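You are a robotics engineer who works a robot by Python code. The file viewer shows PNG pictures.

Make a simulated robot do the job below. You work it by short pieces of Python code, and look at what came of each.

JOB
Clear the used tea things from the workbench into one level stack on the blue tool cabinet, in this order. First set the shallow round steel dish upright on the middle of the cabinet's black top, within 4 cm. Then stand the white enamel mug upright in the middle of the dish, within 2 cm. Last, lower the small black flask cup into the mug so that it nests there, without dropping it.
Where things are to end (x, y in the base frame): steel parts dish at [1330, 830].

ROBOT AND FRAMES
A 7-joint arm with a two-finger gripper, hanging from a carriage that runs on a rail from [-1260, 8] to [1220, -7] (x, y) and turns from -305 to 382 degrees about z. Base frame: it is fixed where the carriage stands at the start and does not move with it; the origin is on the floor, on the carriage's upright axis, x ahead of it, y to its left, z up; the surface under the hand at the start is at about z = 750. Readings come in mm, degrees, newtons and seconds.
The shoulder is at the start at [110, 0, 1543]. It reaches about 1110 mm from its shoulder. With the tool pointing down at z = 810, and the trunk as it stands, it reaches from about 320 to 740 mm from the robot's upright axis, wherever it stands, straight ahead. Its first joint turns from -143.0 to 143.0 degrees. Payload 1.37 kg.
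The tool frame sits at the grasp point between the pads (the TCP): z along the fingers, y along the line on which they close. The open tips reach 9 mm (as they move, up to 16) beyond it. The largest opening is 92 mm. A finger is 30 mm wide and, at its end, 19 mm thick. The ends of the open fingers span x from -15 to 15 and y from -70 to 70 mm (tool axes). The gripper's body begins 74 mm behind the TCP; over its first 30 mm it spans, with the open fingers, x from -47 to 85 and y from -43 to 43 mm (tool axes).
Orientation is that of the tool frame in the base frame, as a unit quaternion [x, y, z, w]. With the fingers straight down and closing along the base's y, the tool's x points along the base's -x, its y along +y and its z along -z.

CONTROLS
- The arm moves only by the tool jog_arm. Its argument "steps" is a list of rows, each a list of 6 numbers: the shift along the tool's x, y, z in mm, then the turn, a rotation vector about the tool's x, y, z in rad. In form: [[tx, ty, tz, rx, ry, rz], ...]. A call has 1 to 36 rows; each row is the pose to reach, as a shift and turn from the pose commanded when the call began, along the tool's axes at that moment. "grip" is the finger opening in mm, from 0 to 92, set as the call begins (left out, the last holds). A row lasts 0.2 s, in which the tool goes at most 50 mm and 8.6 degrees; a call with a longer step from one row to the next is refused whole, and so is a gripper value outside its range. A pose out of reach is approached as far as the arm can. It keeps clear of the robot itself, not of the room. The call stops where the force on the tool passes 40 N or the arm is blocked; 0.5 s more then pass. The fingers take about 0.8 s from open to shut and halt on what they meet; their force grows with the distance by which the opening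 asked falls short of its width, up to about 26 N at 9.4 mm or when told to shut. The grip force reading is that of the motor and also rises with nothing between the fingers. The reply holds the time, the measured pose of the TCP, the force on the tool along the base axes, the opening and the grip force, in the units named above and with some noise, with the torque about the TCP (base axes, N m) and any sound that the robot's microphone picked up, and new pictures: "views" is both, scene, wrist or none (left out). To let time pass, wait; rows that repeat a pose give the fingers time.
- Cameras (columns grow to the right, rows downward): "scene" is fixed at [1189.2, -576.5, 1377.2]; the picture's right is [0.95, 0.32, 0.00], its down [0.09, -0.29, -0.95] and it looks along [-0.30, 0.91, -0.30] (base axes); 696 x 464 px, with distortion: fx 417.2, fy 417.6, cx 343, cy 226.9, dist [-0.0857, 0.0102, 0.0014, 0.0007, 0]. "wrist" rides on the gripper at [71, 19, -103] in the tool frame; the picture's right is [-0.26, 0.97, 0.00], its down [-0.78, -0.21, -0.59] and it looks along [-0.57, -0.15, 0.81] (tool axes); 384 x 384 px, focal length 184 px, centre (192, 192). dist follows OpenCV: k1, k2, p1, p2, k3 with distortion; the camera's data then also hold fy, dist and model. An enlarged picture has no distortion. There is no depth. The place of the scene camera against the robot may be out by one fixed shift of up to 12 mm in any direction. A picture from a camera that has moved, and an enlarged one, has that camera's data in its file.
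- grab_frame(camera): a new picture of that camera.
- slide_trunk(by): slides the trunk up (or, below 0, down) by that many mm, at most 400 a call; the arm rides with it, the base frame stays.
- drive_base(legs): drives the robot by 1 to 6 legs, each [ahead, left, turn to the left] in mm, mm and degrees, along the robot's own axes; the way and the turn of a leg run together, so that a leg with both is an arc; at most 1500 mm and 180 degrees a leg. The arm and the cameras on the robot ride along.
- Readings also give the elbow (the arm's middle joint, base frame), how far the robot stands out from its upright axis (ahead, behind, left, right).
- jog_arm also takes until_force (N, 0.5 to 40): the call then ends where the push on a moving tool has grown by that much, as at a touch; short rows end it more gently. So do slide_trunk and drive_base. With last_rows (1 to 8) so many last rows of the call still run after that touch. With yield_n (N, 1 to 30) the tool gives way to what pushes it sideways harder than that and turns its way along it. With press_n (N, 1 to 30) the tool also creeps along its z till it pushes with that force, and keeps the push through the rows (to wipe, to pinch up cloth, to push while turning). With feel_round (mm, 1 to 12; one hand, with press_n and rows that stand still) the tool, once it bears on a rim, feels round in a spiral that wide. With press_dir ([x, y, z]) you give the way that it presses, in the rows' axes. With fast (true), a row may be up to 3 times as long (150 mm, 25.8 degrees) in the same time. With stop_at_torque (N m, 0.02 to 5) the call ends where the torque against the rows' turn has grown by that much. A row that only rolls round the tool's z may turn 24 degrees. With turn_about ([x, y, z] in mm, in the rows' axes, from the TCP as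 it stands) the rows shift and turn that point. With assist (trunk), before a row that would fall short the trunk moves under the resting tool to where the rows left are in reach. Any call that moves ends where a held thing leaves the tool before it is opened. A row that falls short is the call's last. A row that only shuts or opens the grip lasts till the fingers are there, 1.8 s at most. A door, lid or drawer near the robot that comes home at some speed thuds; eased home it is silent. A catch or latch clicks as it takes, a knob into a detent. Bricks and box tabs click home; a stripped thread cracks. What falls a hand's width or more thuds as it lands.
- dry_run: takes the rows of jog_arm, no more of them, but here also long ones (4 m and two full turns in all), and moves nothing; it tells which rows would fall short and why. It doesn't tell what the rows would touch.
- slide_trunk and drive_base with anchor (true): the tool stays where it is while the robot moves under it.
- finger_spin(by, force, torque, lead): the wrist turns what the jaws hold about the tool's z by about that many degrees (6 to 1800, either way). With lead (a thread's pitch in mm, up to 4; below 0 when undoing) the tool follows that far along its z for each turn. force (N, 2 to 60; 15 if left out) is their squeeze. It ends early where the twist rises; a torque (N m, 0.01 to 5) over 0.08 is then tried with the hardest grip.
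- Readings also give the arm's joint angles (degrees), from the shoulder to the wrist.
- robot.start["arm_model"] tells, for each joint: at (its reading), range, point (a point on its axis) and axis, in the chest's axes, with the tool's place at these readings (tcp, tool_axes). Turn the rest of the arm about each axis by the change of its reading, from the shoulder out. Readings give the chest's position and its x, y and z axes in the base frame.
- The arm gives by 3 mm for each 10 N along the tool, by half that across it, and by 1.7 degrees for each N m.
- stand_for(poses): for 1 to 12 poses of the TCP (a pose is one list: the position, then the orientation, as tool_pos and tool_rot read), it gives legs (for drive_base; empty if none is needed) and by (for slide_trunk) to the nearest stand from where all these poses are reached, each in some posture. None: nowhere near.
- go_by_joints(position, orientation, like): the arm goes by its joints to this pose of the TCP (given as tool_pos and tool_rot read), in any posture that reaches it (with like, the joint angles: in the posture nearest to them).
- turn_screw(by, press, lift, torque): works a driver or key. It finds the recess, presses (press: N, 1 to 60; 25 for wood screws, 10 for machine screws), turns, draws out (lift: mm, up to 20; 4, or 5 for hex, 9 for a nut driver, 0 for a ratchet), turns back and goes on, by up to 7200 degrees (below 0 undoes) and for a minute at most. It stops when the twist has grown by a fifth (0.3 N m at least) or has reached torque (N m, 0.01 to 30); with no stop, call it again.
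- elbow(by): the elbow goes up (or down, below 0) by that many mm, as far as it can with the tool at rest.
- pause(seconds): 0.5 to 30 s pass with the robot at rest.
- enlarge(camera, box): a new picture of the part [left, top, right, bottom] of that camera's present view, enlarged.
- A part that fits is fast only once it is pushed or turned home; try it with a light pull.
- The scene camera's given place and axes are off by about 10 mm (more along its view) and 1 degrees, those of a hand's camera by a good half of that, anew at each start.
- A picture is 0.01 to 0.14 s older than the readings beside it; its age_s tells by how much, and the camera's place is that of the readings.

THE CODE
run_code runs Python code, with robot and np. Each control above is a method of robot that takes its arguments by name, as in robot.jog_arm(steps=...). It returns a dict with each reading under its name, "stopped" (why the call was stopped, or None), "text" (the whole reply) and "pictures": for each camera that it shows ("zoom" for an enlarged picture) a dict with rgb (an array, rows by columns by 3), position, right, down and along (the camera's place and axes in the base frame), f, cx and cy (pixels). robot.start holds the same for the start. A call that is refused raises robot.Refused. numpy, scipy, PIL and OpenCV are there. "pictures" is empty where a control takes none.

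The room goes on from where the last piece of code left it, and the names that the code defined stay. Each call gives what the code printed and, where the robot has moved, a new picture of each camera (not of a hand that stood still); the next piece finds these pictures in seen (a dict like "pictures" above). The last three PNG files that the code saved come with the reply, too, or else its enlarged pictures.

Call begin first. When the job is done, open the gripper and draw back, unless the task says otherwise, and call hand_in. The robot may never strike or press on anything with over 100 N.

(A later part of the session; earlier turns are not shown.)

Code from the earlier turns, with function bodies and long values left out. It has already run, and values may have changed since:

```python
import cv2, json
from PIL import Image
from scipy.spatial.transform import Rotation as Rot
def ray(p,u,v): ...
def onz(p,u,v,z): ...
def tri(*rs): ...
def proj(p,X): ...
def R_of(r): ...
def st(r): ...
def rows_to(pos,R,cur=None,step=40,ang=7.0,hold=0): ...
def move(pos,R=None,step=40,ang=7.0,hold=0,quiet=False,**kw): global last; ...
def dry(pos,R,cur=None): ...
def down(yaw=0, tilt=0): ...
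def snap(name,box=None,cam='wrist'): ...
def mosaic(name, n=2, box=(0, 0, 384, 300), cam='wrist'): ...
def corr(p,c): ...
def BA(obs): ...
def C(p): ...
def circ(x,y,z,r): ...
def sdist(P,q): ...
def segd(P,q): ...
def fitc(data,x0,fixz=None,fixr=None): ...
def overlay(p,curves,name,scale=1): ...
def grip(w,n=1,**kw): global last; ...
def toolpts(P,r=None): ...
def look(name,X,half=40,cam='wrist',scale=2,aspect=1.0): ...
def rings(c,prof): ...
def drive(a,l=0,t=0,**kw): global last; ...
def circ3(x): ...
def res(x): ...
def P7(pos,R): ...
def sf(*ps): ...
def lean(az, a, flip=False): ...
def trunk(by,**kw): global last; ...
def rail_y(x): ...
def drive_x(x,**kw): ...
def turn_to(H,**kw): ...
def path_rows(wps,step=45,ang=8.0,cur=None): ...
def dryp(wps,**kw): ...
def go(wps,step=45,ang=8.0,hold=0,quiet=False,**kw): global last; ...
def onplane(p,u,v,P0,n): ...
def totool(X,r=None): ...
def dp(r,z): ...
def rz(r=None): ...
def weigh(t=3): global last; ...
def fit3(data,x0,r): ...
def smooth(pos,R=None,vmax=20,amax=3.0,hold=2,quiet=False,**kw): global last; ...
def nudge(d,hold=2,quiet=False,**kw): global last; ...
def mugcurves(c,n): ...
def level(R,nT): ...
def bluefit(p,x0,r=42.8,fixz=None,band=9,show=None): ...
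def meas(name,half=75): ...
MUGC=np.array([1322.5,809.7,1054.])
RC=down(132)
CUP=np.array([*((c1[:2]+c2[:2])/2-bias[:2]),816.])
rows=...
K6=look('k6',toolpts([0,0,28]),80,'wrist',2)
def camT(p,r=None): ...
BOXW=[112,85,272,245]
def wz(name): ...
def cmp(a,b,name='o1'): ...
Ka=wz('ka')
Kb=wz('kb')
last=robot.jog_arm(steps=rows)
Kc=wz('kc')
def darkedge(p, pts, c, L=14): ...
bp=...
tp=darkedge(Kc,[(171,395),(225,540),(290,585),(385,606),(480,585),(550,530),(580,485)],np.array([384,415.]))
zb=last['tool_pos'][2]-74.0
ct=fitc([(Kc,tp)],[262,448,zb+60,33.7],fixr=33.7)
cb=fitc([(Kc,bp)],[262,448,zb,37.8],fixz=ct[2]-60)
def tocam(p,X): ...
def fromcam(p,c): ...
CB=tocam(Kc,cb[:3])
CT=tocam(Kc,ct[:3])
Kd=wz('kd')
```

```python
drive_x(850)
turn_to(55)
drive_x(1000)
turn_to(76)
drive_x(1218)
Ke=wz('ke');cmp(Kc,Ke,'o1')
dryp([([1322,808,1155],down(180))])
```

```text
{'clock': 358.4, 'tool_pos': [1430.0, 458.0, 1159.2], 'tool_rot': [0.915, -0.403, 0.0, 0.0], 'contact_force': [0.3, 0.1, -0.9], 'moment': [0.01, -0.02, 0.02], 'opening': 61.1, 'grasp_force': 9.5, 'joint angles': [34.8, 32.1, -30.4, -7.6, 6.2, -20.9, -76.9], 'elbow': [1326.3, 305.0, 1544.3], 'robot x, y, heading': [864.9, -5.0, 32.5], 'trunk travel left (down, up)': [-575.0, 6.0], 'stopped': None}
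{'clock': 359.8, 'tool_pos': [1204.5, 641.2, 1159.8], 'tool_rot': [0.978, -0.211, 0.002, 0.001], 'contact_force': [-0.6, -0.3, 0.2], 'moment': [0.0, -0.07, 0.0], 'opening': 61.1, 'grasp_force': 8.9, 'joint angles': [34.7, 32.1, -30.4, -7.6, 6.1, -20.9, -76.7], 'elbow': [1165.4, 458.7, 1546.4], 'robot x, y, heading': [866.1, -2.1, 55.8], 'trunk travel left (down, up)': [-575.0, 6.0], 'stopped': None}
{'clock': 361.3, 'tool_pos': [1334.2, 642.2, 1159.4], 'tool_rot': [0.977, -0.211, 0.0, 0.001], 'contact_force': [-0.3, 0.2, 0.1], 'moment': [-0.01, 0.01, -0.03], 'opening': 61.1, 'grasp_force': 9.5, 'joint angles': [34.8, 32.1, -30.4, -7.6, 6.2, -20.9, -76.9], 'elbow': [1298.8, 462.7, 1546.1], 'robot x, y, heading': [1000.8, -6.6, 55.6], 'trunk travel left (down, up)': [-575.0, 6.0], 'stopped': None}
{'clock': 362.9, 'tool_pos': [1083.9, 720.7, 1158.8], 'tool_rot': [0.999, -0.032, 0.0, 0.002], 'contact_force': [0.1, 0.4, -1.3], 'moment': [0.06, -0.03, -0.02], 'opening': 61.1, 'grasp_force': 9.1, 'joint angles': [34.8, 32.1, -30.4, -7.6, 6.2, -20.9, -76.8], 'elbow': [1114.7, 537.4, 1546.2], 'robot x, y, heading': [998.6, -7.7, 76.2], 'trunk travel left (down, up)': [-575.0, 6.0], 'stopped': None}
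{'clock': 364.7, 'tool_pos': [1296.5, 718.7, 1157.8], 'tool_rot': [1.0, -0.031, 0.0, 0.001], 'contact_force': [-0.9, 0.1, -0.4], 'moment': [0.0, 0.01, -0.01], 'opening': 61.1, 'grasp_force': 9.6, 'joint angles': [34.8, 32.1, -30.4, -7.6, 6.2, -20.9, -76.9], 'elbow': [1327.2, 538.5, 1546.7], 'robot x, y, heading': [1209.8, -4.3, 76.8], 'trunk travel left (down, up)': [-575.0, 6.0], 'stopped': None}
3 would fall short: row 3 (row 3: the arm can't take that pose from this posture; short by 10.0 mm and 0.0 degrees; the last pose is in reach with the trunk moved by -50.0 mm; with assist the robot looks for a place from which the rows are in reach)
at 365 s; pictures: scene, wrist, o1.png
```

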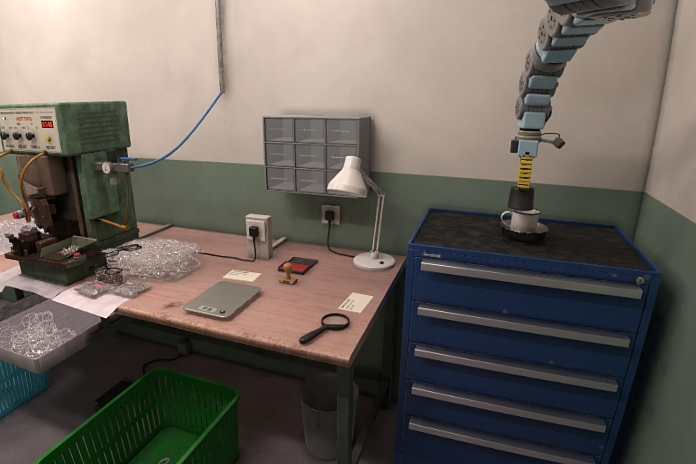

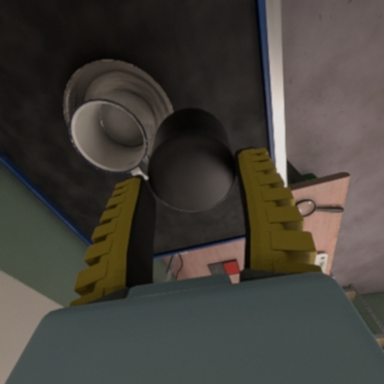

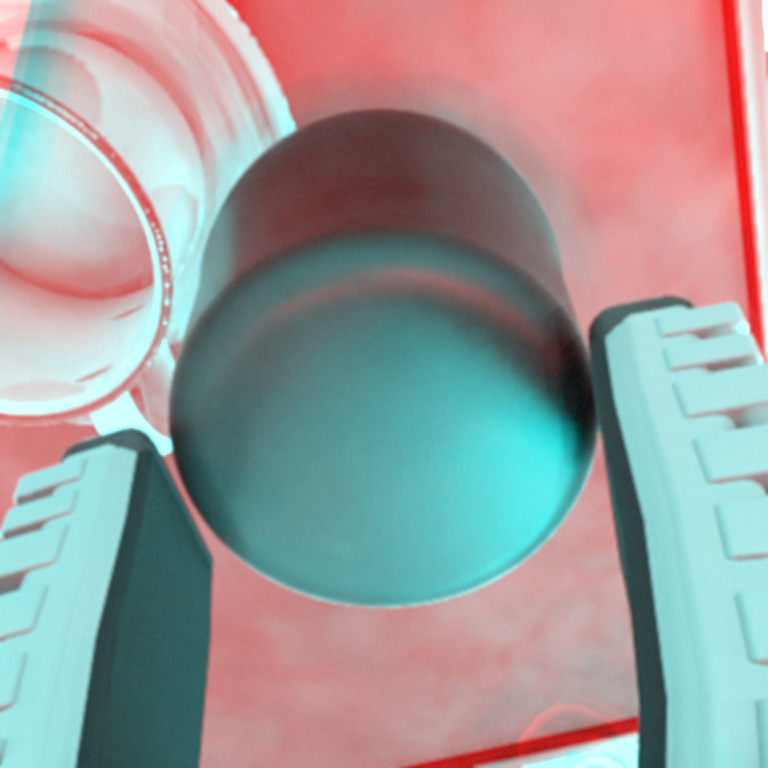

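```python
RV=down(180)
smooth([1318,765,1165],RV,vmax=10)
trunk(-180,anchor=True)
dryp([([1322,810,1155],RV),([1322,810,1065],RV)],step=20)
def mugnow(name='mn',show=True,box=[112,70,272,230]):
    p=snap(name,box,'wrist');p['cam']='wrist'
    p['rgb']=cv2.resize(p['rgb'],None,fx=2,fy=2,interpolation=cv2.INTER_CUBIC);p['f']*=2;p['cx']=(p['cx']+.5)*2-.5;p['cy']=(p['cy']+.5)*2-.5
    return p
P=mugnow(box=[70,50,230,210]);x=bluefit(P,MUGC,show='o1');cbw=fromcam(P,CB);ctw=fromcam(P,CT)
print('mug',x,'cup base',cbw,'cup top',ctw,'tool',last['tool_pos'])
```

```text
{'clock': 367.2, 'tool_pos': [1318.9, 764.5, 1166.9], 'tool_rot': [1.0, 0.001, 0.001, 0.001], 'contact_force': [0.3, -1.1, -0.7], 'moment': [-0.04, 0.02, 0.03], 'opening': 61.1, 'grasp_force': 9.3, 'joint angles': [24.8, 28.8, -21.2, -3.1, -2.7, -25.0, -85.0], 'elbow': [1336.8, 559.7, 1522.8], 'robot x, y, heading': [1212.2, -6.2, 76.7], 'trunk travel left (down, up)': [-575.0, 6.0], 'stopped': None}
{'clock': 370.5, 'tool_pos': [1317.5, 763.0, 1164.8], 'tool_rot': [1.0, 0.001, 0.001, 0.001], 'contact_force': [-0.4, 0.3, -0.5], 'moment': [-0.01, -0.03, 0.0], 'opening': 61.1, 'grasp_force': 9.2, 'joint angles': [36.3, 33.4, -28.7, 0.5, 8.7, -32.5, -81.4], 'elbow': [1348.8, 541.0, 1448.0], 'robot x, y, heading': [1212.2, -6.2, 76.7], 'trunk travel left (down, up)': [-395.0, 186.0], 'stopped': None}
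8 every row is in reach
mug [1321.5  808.3 1057.1] cup base [1314.9  764.  1090.8] cup top [1315.8  763.7 1150.8] tool [1317.5, 763.0, 1164.8]
at 370 s; pictures: scene, wrist, o1.png
```

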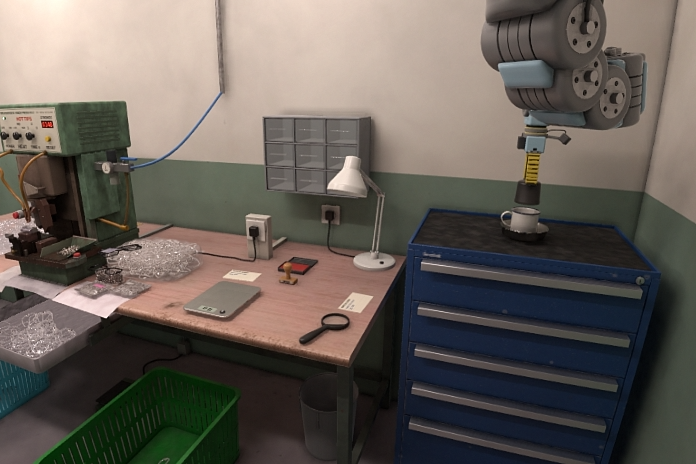

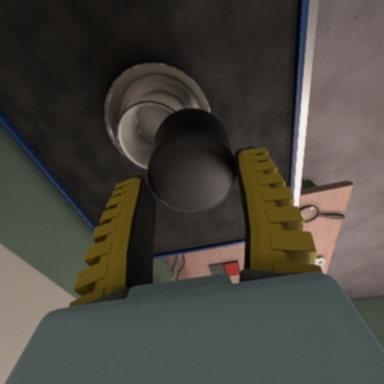

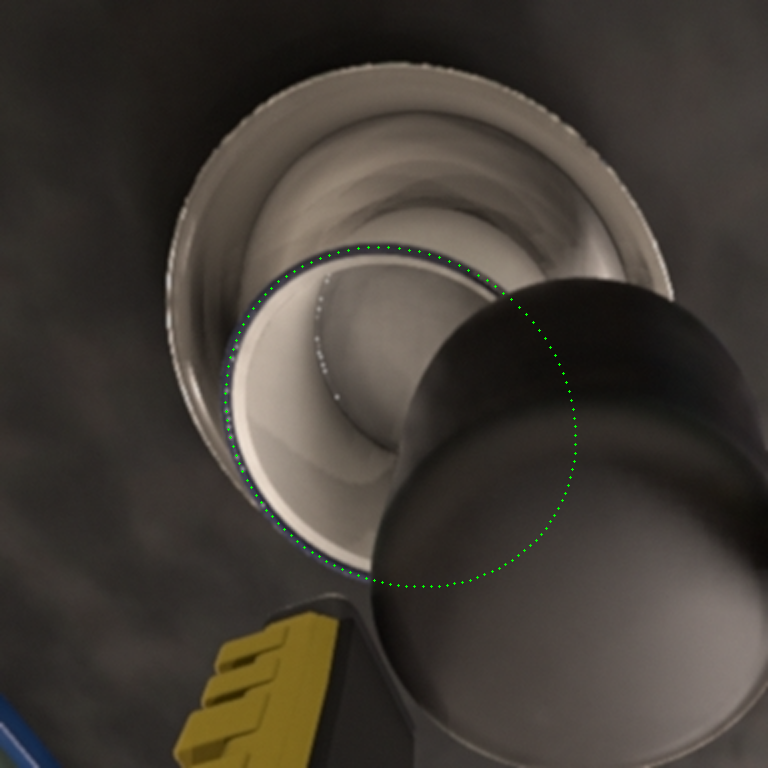

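```python
smooth([1324,809,1155],RV,vmax=8)
smooth([1324,809,1136],RV,vmax=4,hold=4)
def check():
    P=mugnow(box=[132,70,252,190]);x=bluefit(P,MUGC,fixz=1053.5);x2=bluefit(P,MUGC);cbw=fromcam(P,CB)
    print('mug',x,x2,'cup base',cbw,'diff',x[:2]-cbw[:2],'tool',last['tool_pos'])
    P2=dict(P);P2['rgb']=(255*(P['rgb']/255.)**0.65).astype(np.uint8)
    overlay(P2,[circ(*x,42.8),circ(*cbw,38.3)],'o1')
    S=snap('sc',[501,184,549,226],'scene');S['cam']='scene'
    Image.fromarray(cv2.resize((255*(S['rgb']/255.)**0.75).astype(np.uint8),None,fx=2,fy=2,interpolation=cv2.INTER_CUBIC)).save('o2.png')
    return P,S
P,S=check()
```

```text
{'clock': 372.9, 'tool_pos': [1323.9, 809.1, 1157.1], 'tool_rot': [1.0, 0.001, 0.001, 0.001], 'contact_force': [0.1, -0.4, -0.9], 'moment': [-0.02, -0.01, 0.01], 'opening': 61.1, 'grasp_force': 9.1, 'joint angles': [14.8, 32.4, -14.5, 0.2, 3.4, -32.4, -88.9], 'elbow': [1328.2, 586.0, 1441.1], 'robot x, y, heading': [1212.2, -6.2, 76.7], 'trunk travel left (down, up)': [-395.0, 186.0], 'stopped': None}
{'clock': 375.6, 'tool_pos': [1325.4, 809.9, 1135.7], 'tool_rot': [1.0, 0.0, -0.001, -0.004], 'contact_force': [0.2, -0.2, -0.3], 'moment': [-0.02, -0.01, 0.01], 'opening': 61.1, 'grasp_force': 9.6, 'joint angles': [15.4, 31.8, -14.8, 0.0, 2.8, -31.4, -88.9], 'elbow': [1329.5, 581.2, 1423.7], 'robot x, y, heading': [1212.2, -6.2, 76.7], 'trunk travel left (down, up)': [-395.0, 186.0], 'stopped': None}
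mug [1321.3  809.3 1053.5] [1321.2  809.2 1053.1] cup base [1322.3  810.2 1058.8] diff [-0.9 -0.9] tool [1325.4, 809.9, 1135.7]
at 376 s; pictures: scene, wrist, o1.png, o2.png
```

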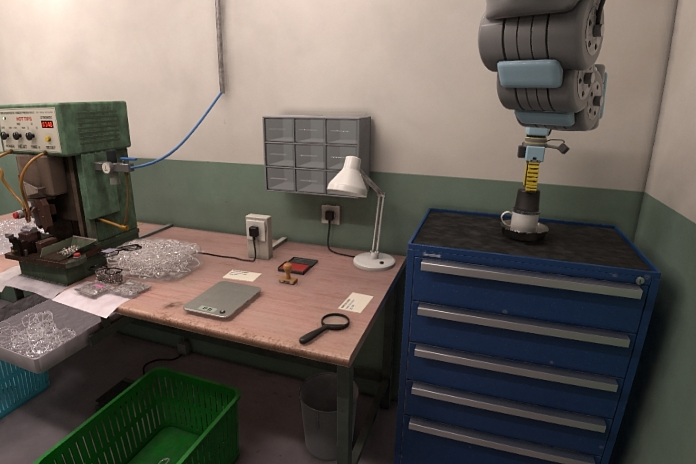

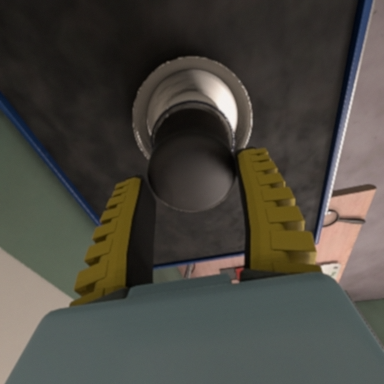

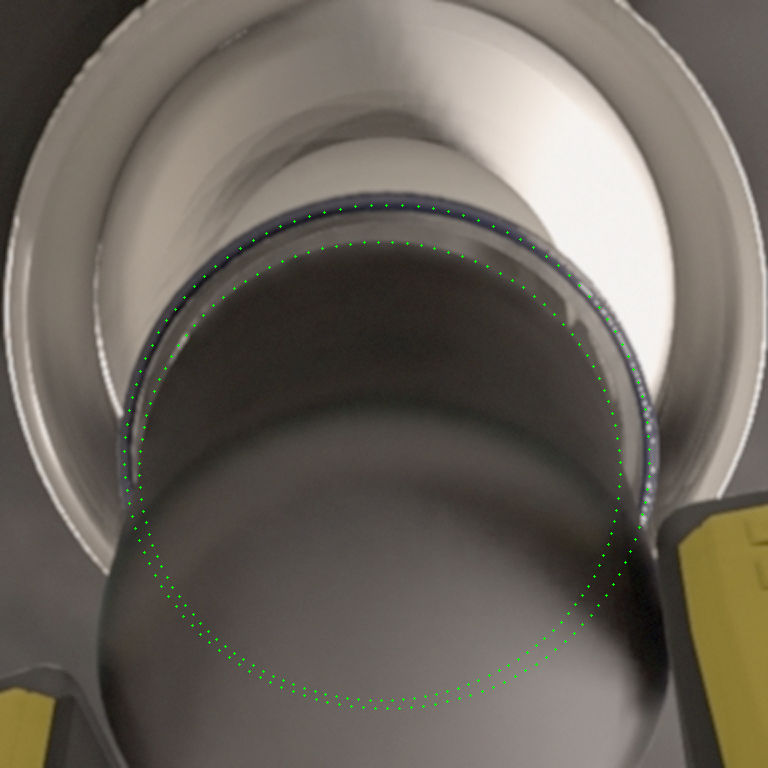

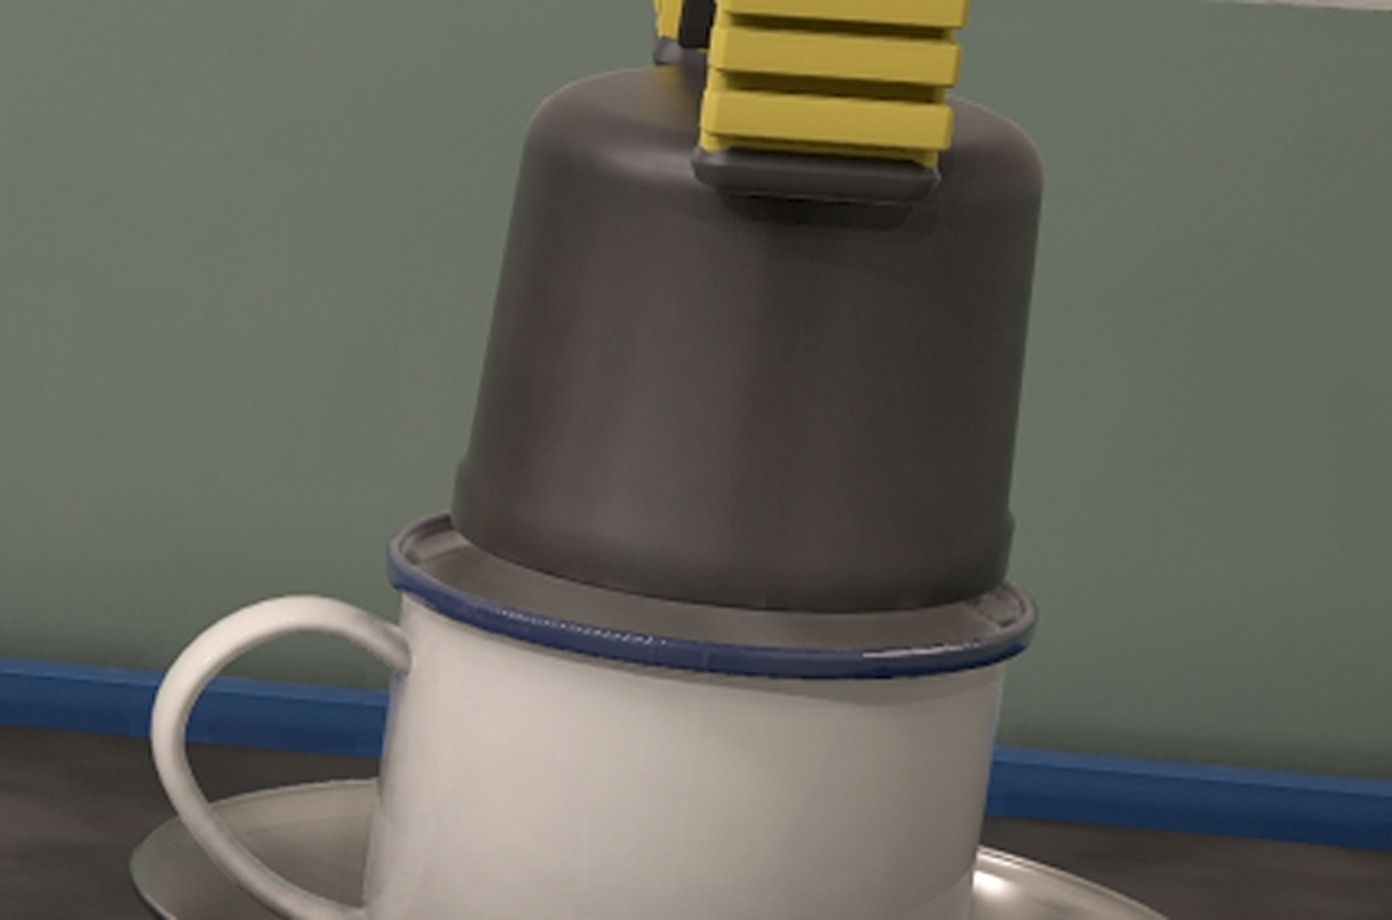

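```python
nudge([-1.2,-0.9,-4],step=1.2,hold=4,until_force=1.5)
P,S=check()
```

```text
[1324.3, 809.4, 1131.3] [0.7, 0.0, -0.1] [-0.14, -0.04, -0.61] [0.01, 0.0, 0.0] 61.1 8.9 None
mug [1322.   809.4 1053.5] [1322.   809.4 1053.7] cup base [1321.1  809.7 1054.9] diff [ 0.9 -0.3] tool [1324.3, 809.4, 1131.3]
at 377 s; pictures: scene, wrist, o1.png, o2.png
```

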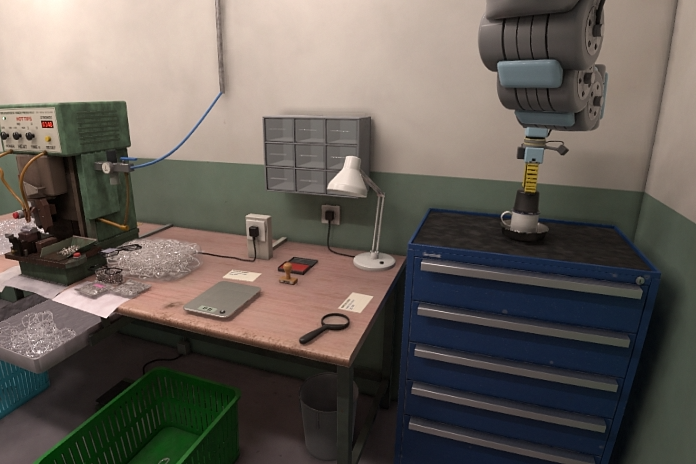

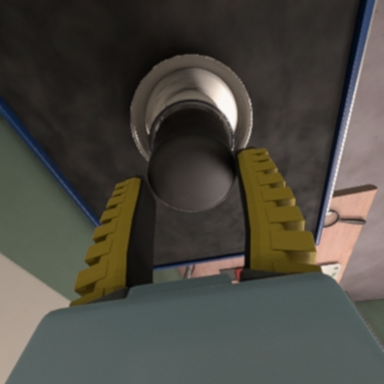

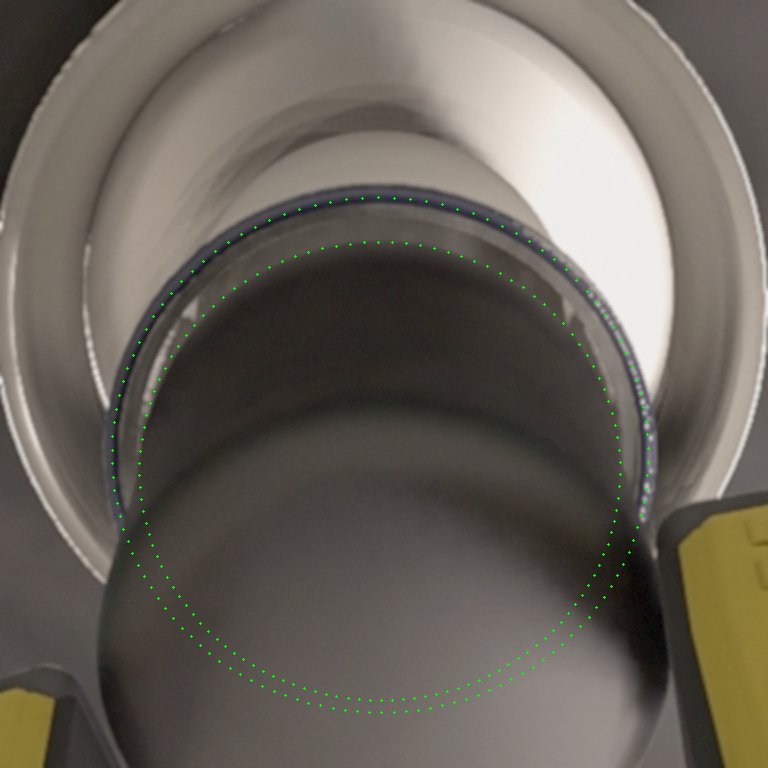

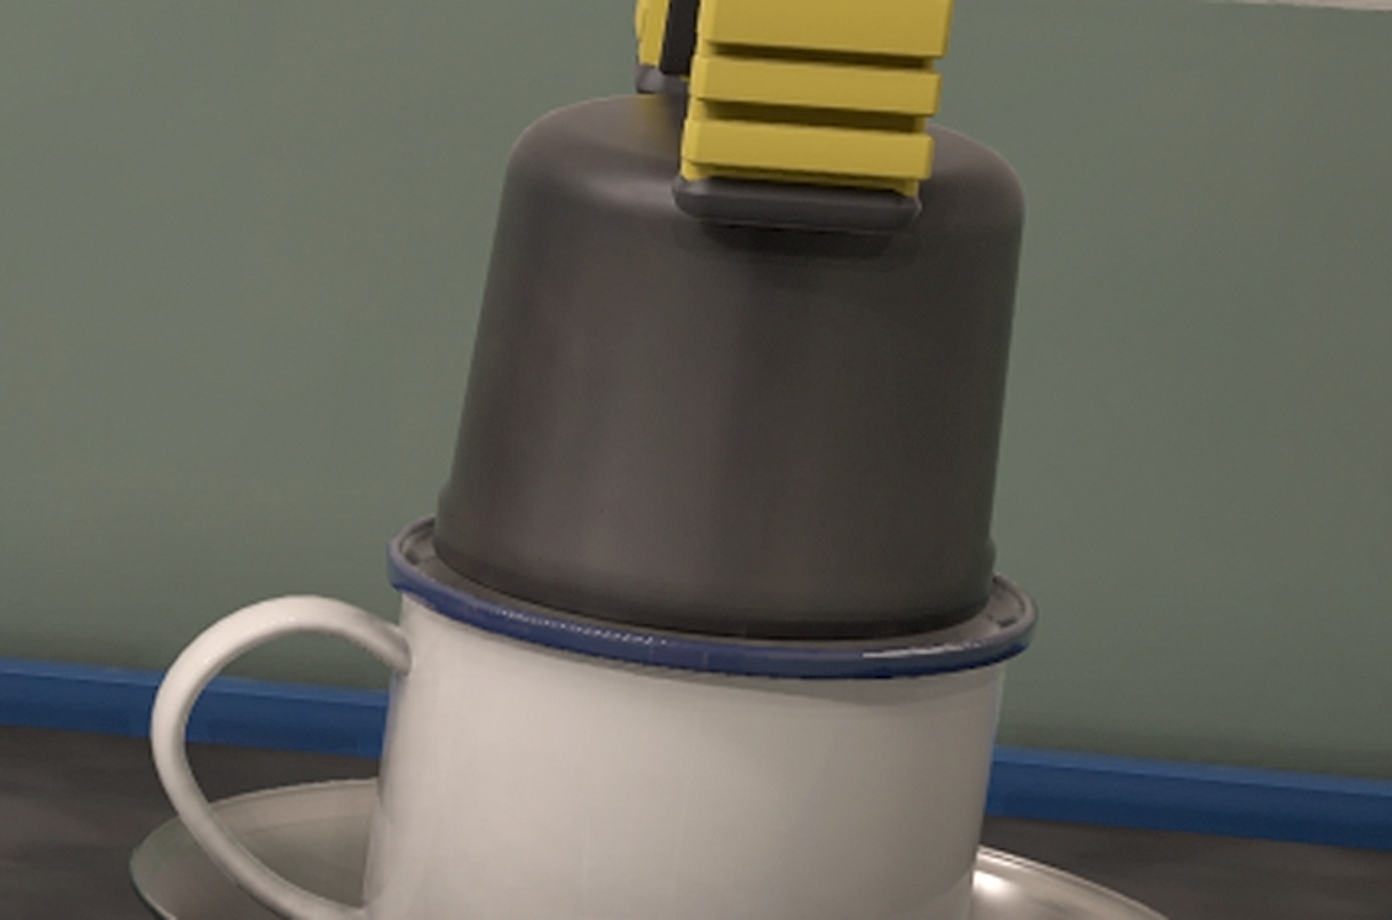

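```python
nudge([0.2,-0.2,-9],step=1.0,hold=4,until_force=1.5)
weigh(1.5)
P,S=check()
```

```text
[1323.5, 808.4, 1127.3] [0.9, 0.0, 0.6] None [-0.02, -0.01, -0.01] 61.1 8.9 stopped in row 8: the force on the tool changed by as much as was asked; the commanded pose now lies on the row's line, as far along as the tool got
{'contact_force': [-0.5, 0.2, 0.1], 'mean force': [0.27, 0.05, 0.13], 'moment': [0.02, -0.03, -0.02], 'opening': 61.1, 'grasp_force': 9.1}
mug [1322.5  810.1 1053.5] [1322.5  810.1 1053.8] cup base [1322.1  810.8 1050.8] diff [ 0.4 -0.7] tool [1323.4, 808.4, 1127.2]
at 381 s; pictures: scene, wrist, o1.png, o2.png
```

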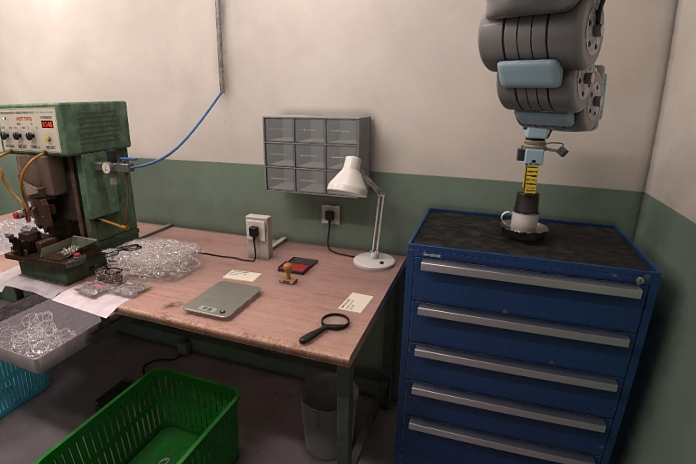

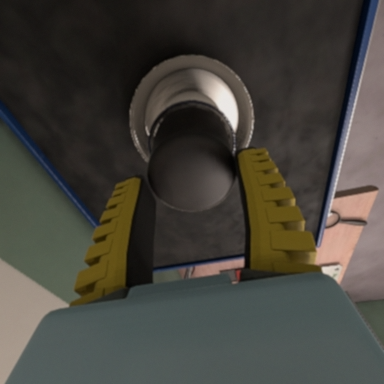

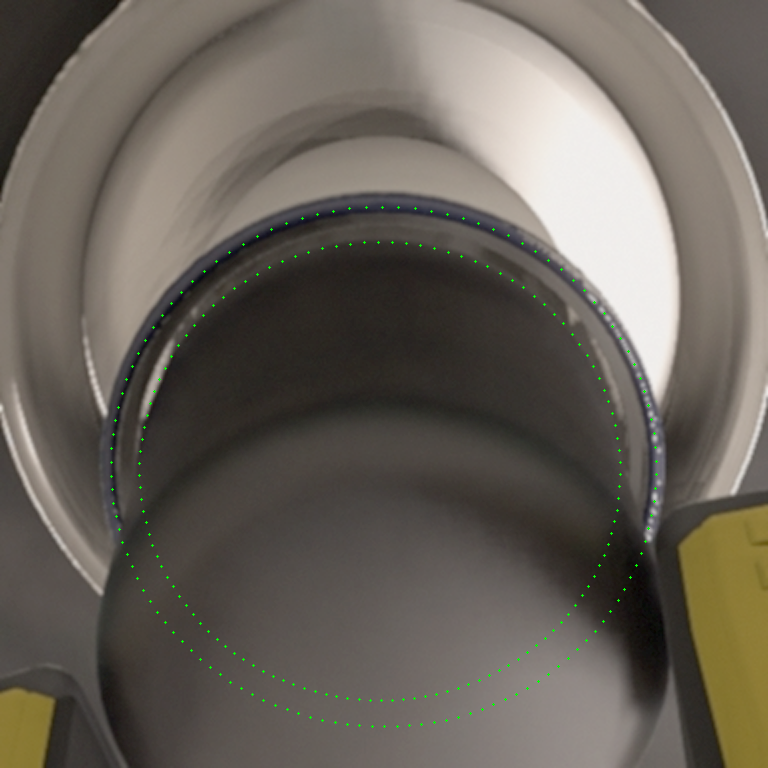

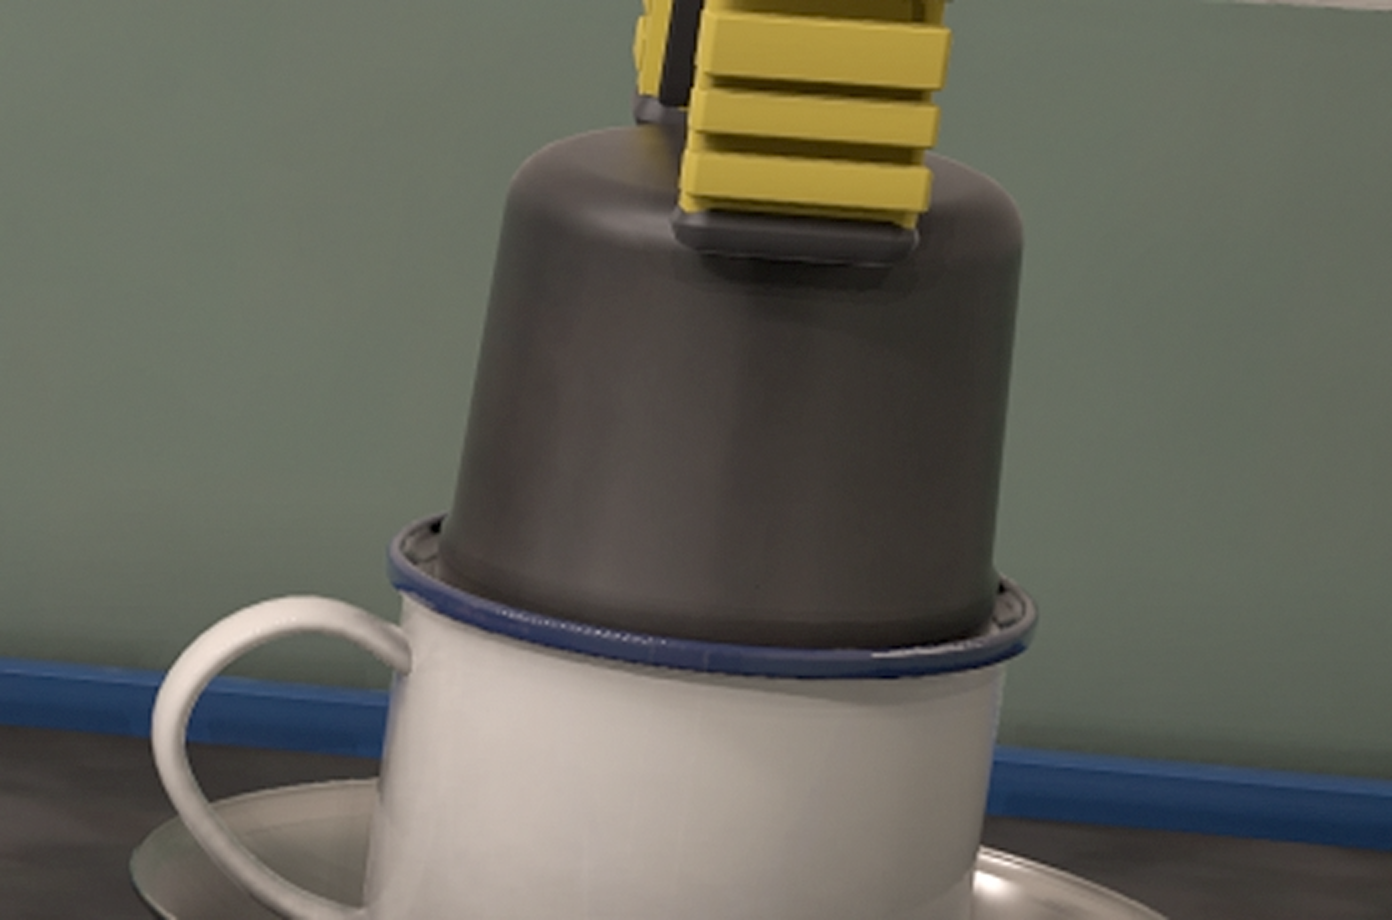

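```python
def wrench(n=12):
    global last
    F=[];M=[]
    for i in range(n):
        r=robot.pause(seconds=0.5);last=r;F.append(r['mean force']);M.append(r['moment'])
    F=np.mean(F,0);M=np.mean(M,0);print('F',np.round(F,2).tolist(),'M',np.round(M,3).tolist(),last['tool_pos'],last['opening']);return F,M
wrench()
nudge([0.5,-0.8,0.5],hold=4)
wrench(6)
nudge([0,0,-6],step=0.7,hold=4,until_force=2.0)
wrench()
P,S=check()
```

```text
F [-0.09, 0.05, 0.05] M [-0.001, -0.014, -0.007] [1323.4, 808.4, 1127.2] 61.1
[1323.3, 808.3, 1127.8] [0.2, 0.1, -0.5] [0.02, -0.29, -0.49] [-0.01, -0.01, -0.03] 61.1 9.8 None
F [-0.13, -0.08, -0.42] M [0.0, 0.002, 0.0] [1323.3, 808.3, 1127.8] 61.1
[1323.4, 808.3, 1127.6] [-0.1, -0.8, 0.6] None [-0.02, 0.01, 0.05] 61.1 9.4 stopped in row 2: the force on the tool changed by as much as was asked; the commanded pose now lies on the row's line, as far along as the tool got
F [-0.02, 0.15, 0.38] M [-0.017, 0.007, -0.002] [1323.3, 808.3, 1127.6] 61.1
mug [1321.6  810.5 1053.5] [1321.6  810.5 1053.4] cup base [1321.1  810.2 1050.8] diff [0.5 0.3] tool [1323.3, 808.3, 1127.6]
at 398 s; pictures: scene, wrist, o1.png, o2.png
```

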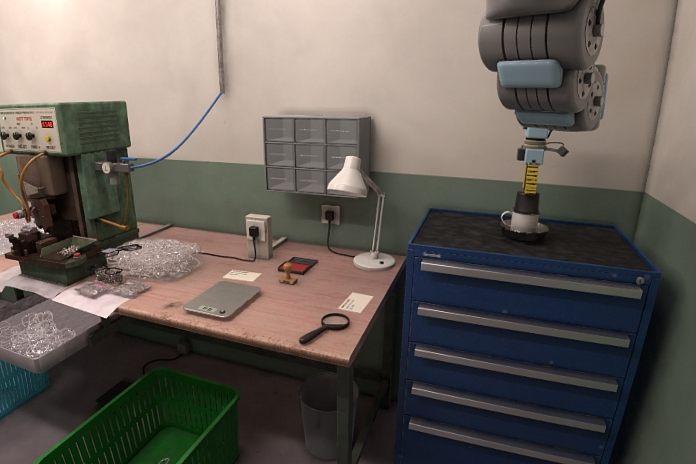

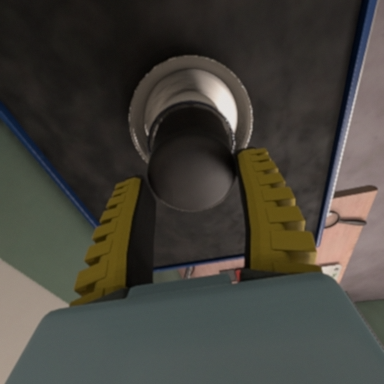

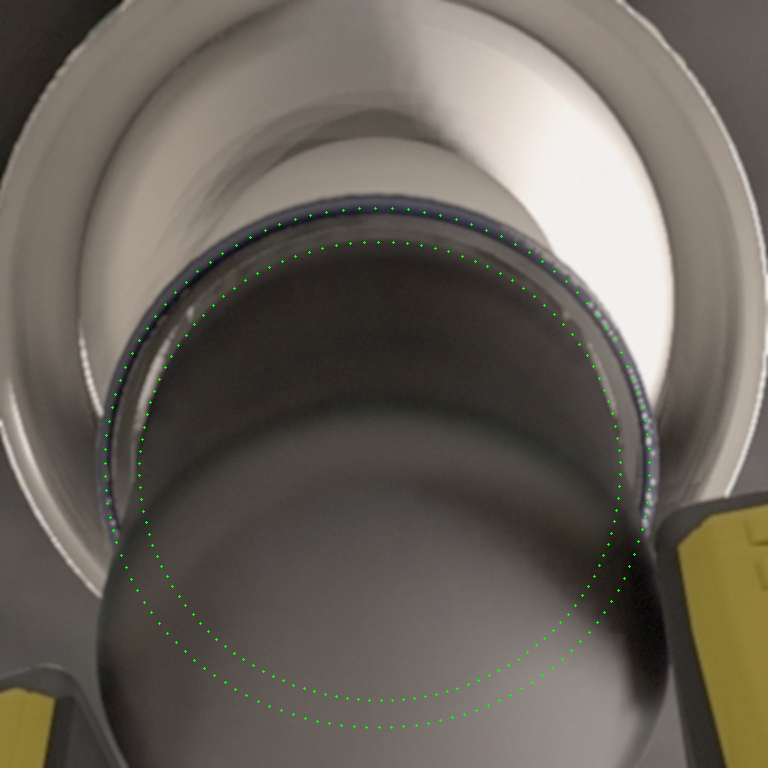

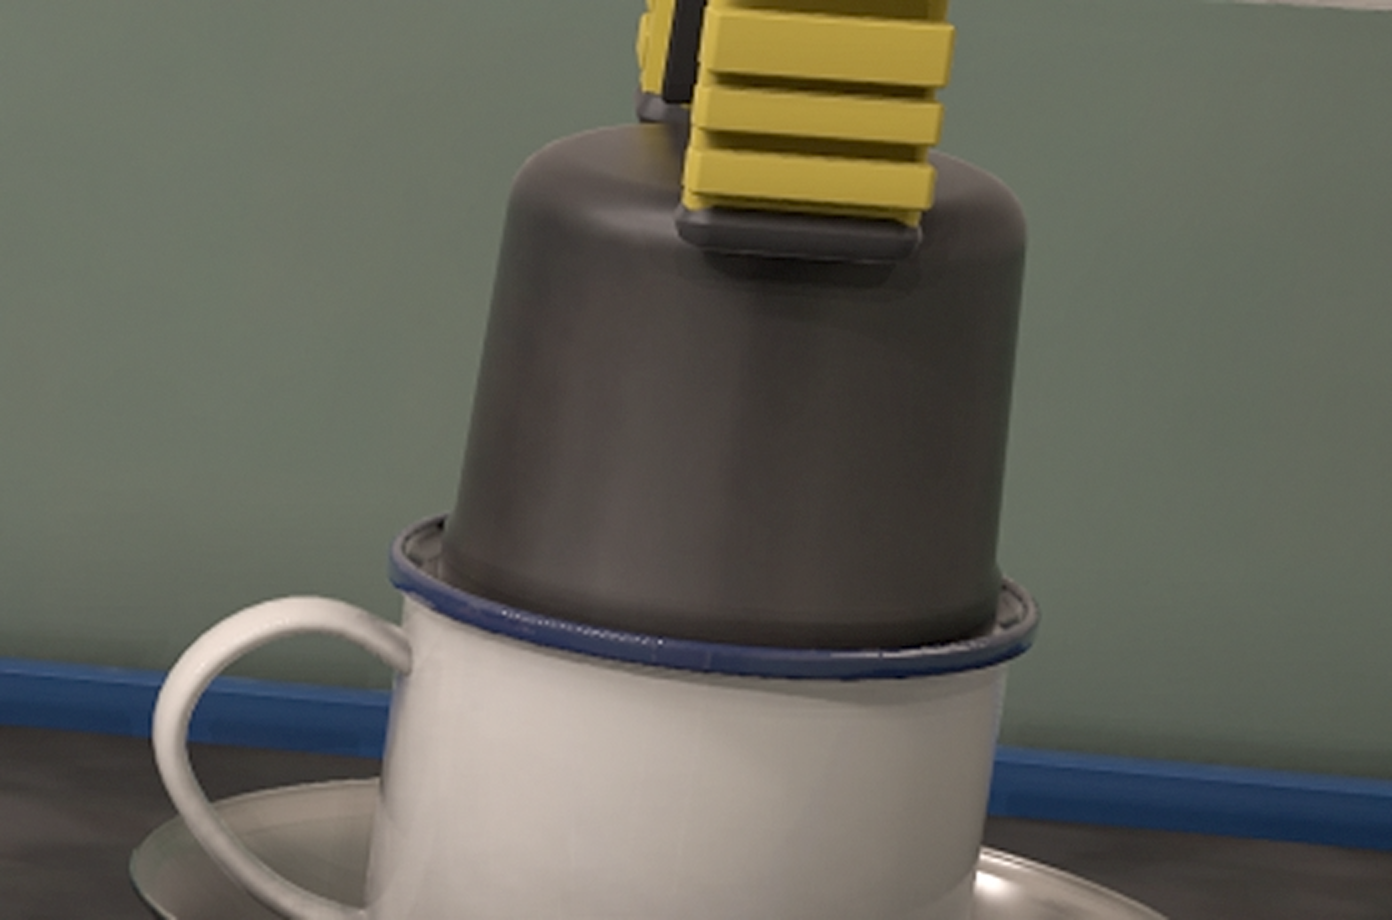

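```python
nudge([0,0,-1.0],hold=4)
F,M=wrench(14)
Kf=wz('kf');cmp(Ke,Kf,'o3')
P,S=check()
```

```text
[1323.3, 808.3, 1127.6] [-0.8, 0.7, 0.6] [0.09, 0.12, 0.54] [-0.03, 0.02, 0.04] 61.1 9.7 None
F [-0.07, -0.04, 0.4] M [-0.028, 0.001, -0.006] [1323.3, 808.3, 1127.6] 61.1
mug [1321.6  810.4 1053.5] [1321.5  810.4 1053.2] cup base [1321.1  810.2 1050.8] diff [0.5 0.2] tool [1323.3, 808.3, 1127.6]
at 407 s; pictures: scene, wrist, o3.png, o1.png, o2.png
```

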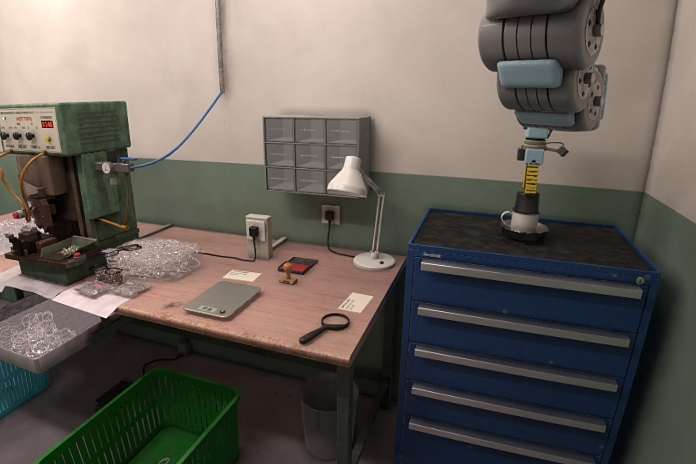

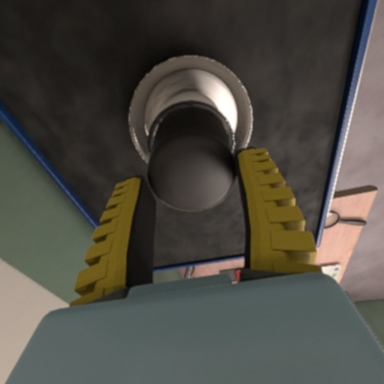

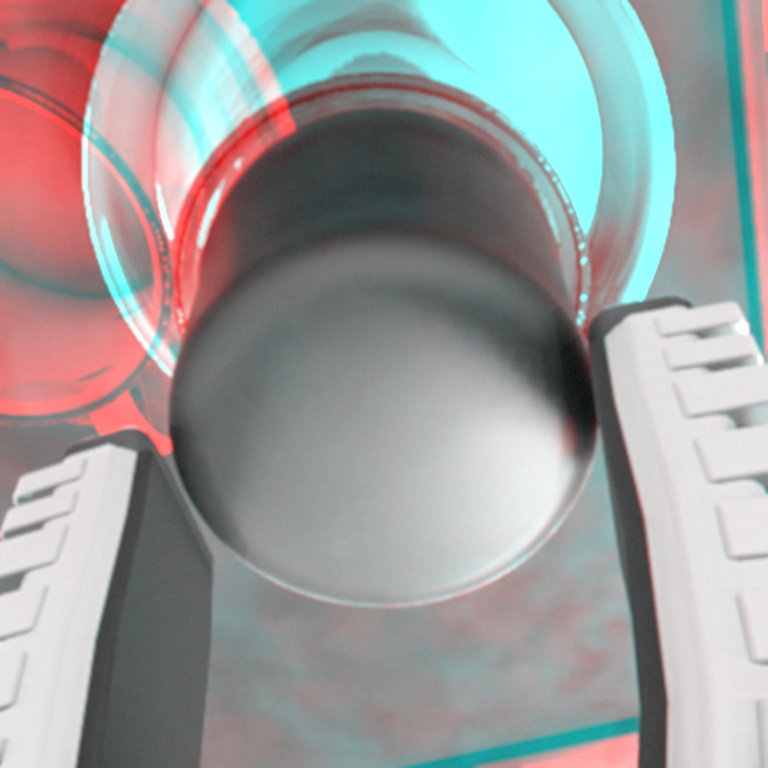

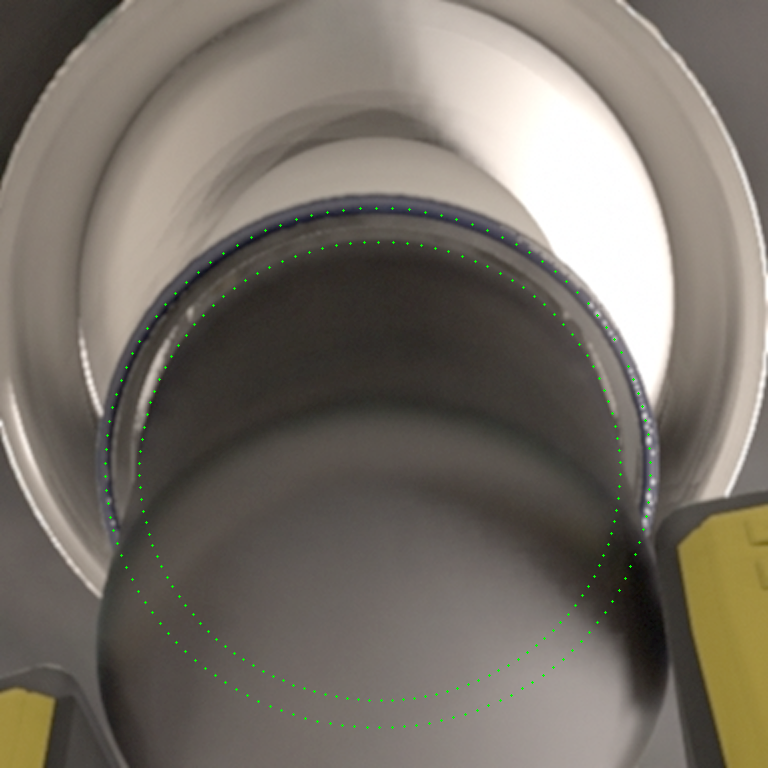

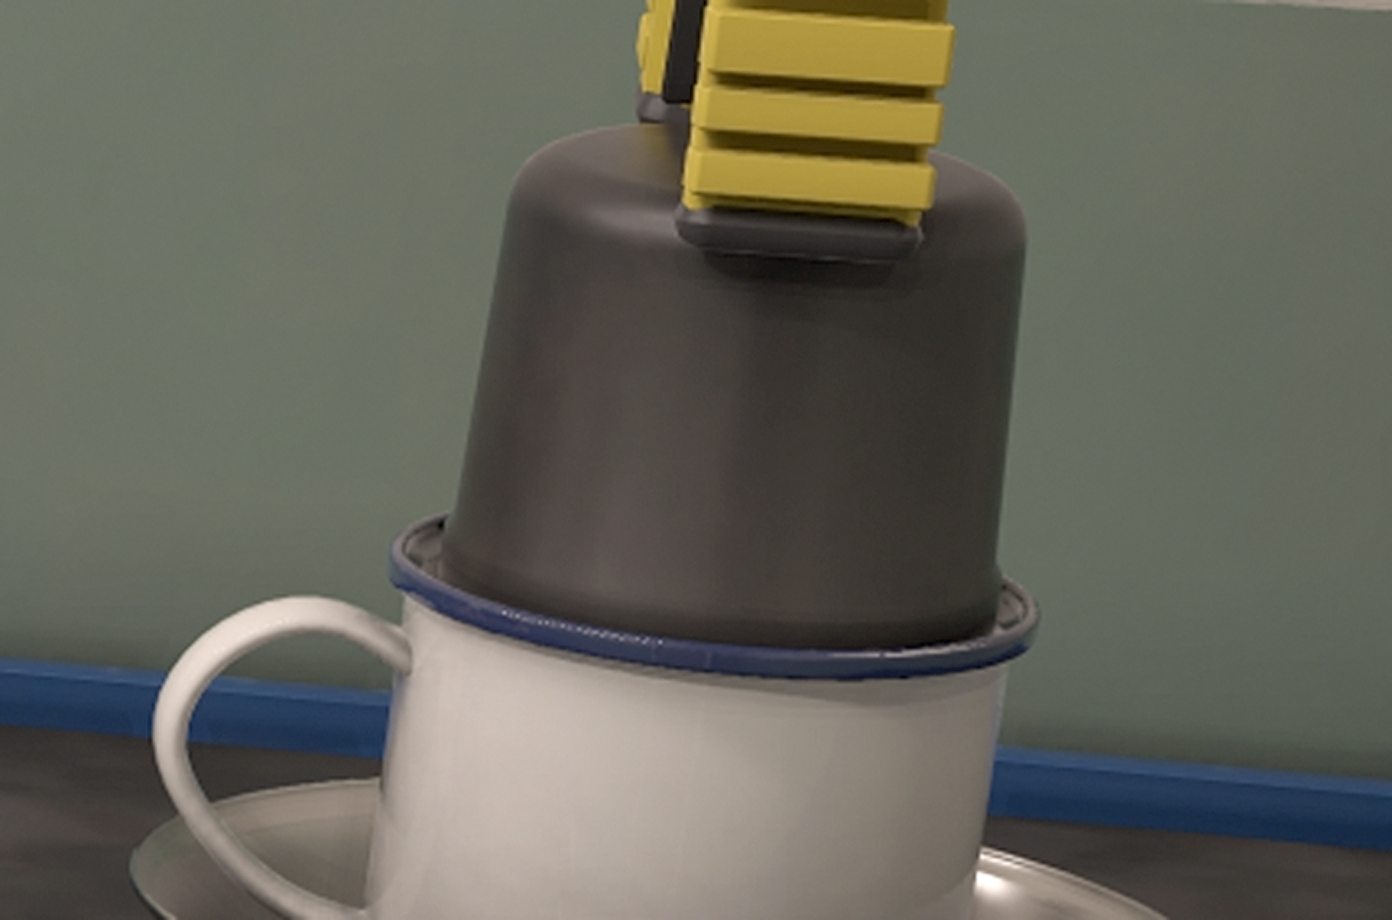

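```python
nudge([0,0.6,-2.0],hold=4)
F,M=wrench(12)
P,S=check()
```

```text
[1324.4, 809.2, 1127.0] [-0.6, -1.0, 4.1] [-0.04, -0.81, 4.02] [-0.24, 0.0, 0.02] 61.4 10.6 None
F [-0.22, -0.52, 3.88] M [-0.194, -0.018, 0.008] [1324.5, 809.4, 1127.1] 61.4
mug [1322.4  809.8 1053.5] [1322.5  809.9 1054.4] cup base [1322.2  810.1 1050.9] diff [ 0.2 -0.3] tool [1324.5, 809.4, 1127.1]
at 414 s; pictures: scene, wrist, o1.png, o2.png
```

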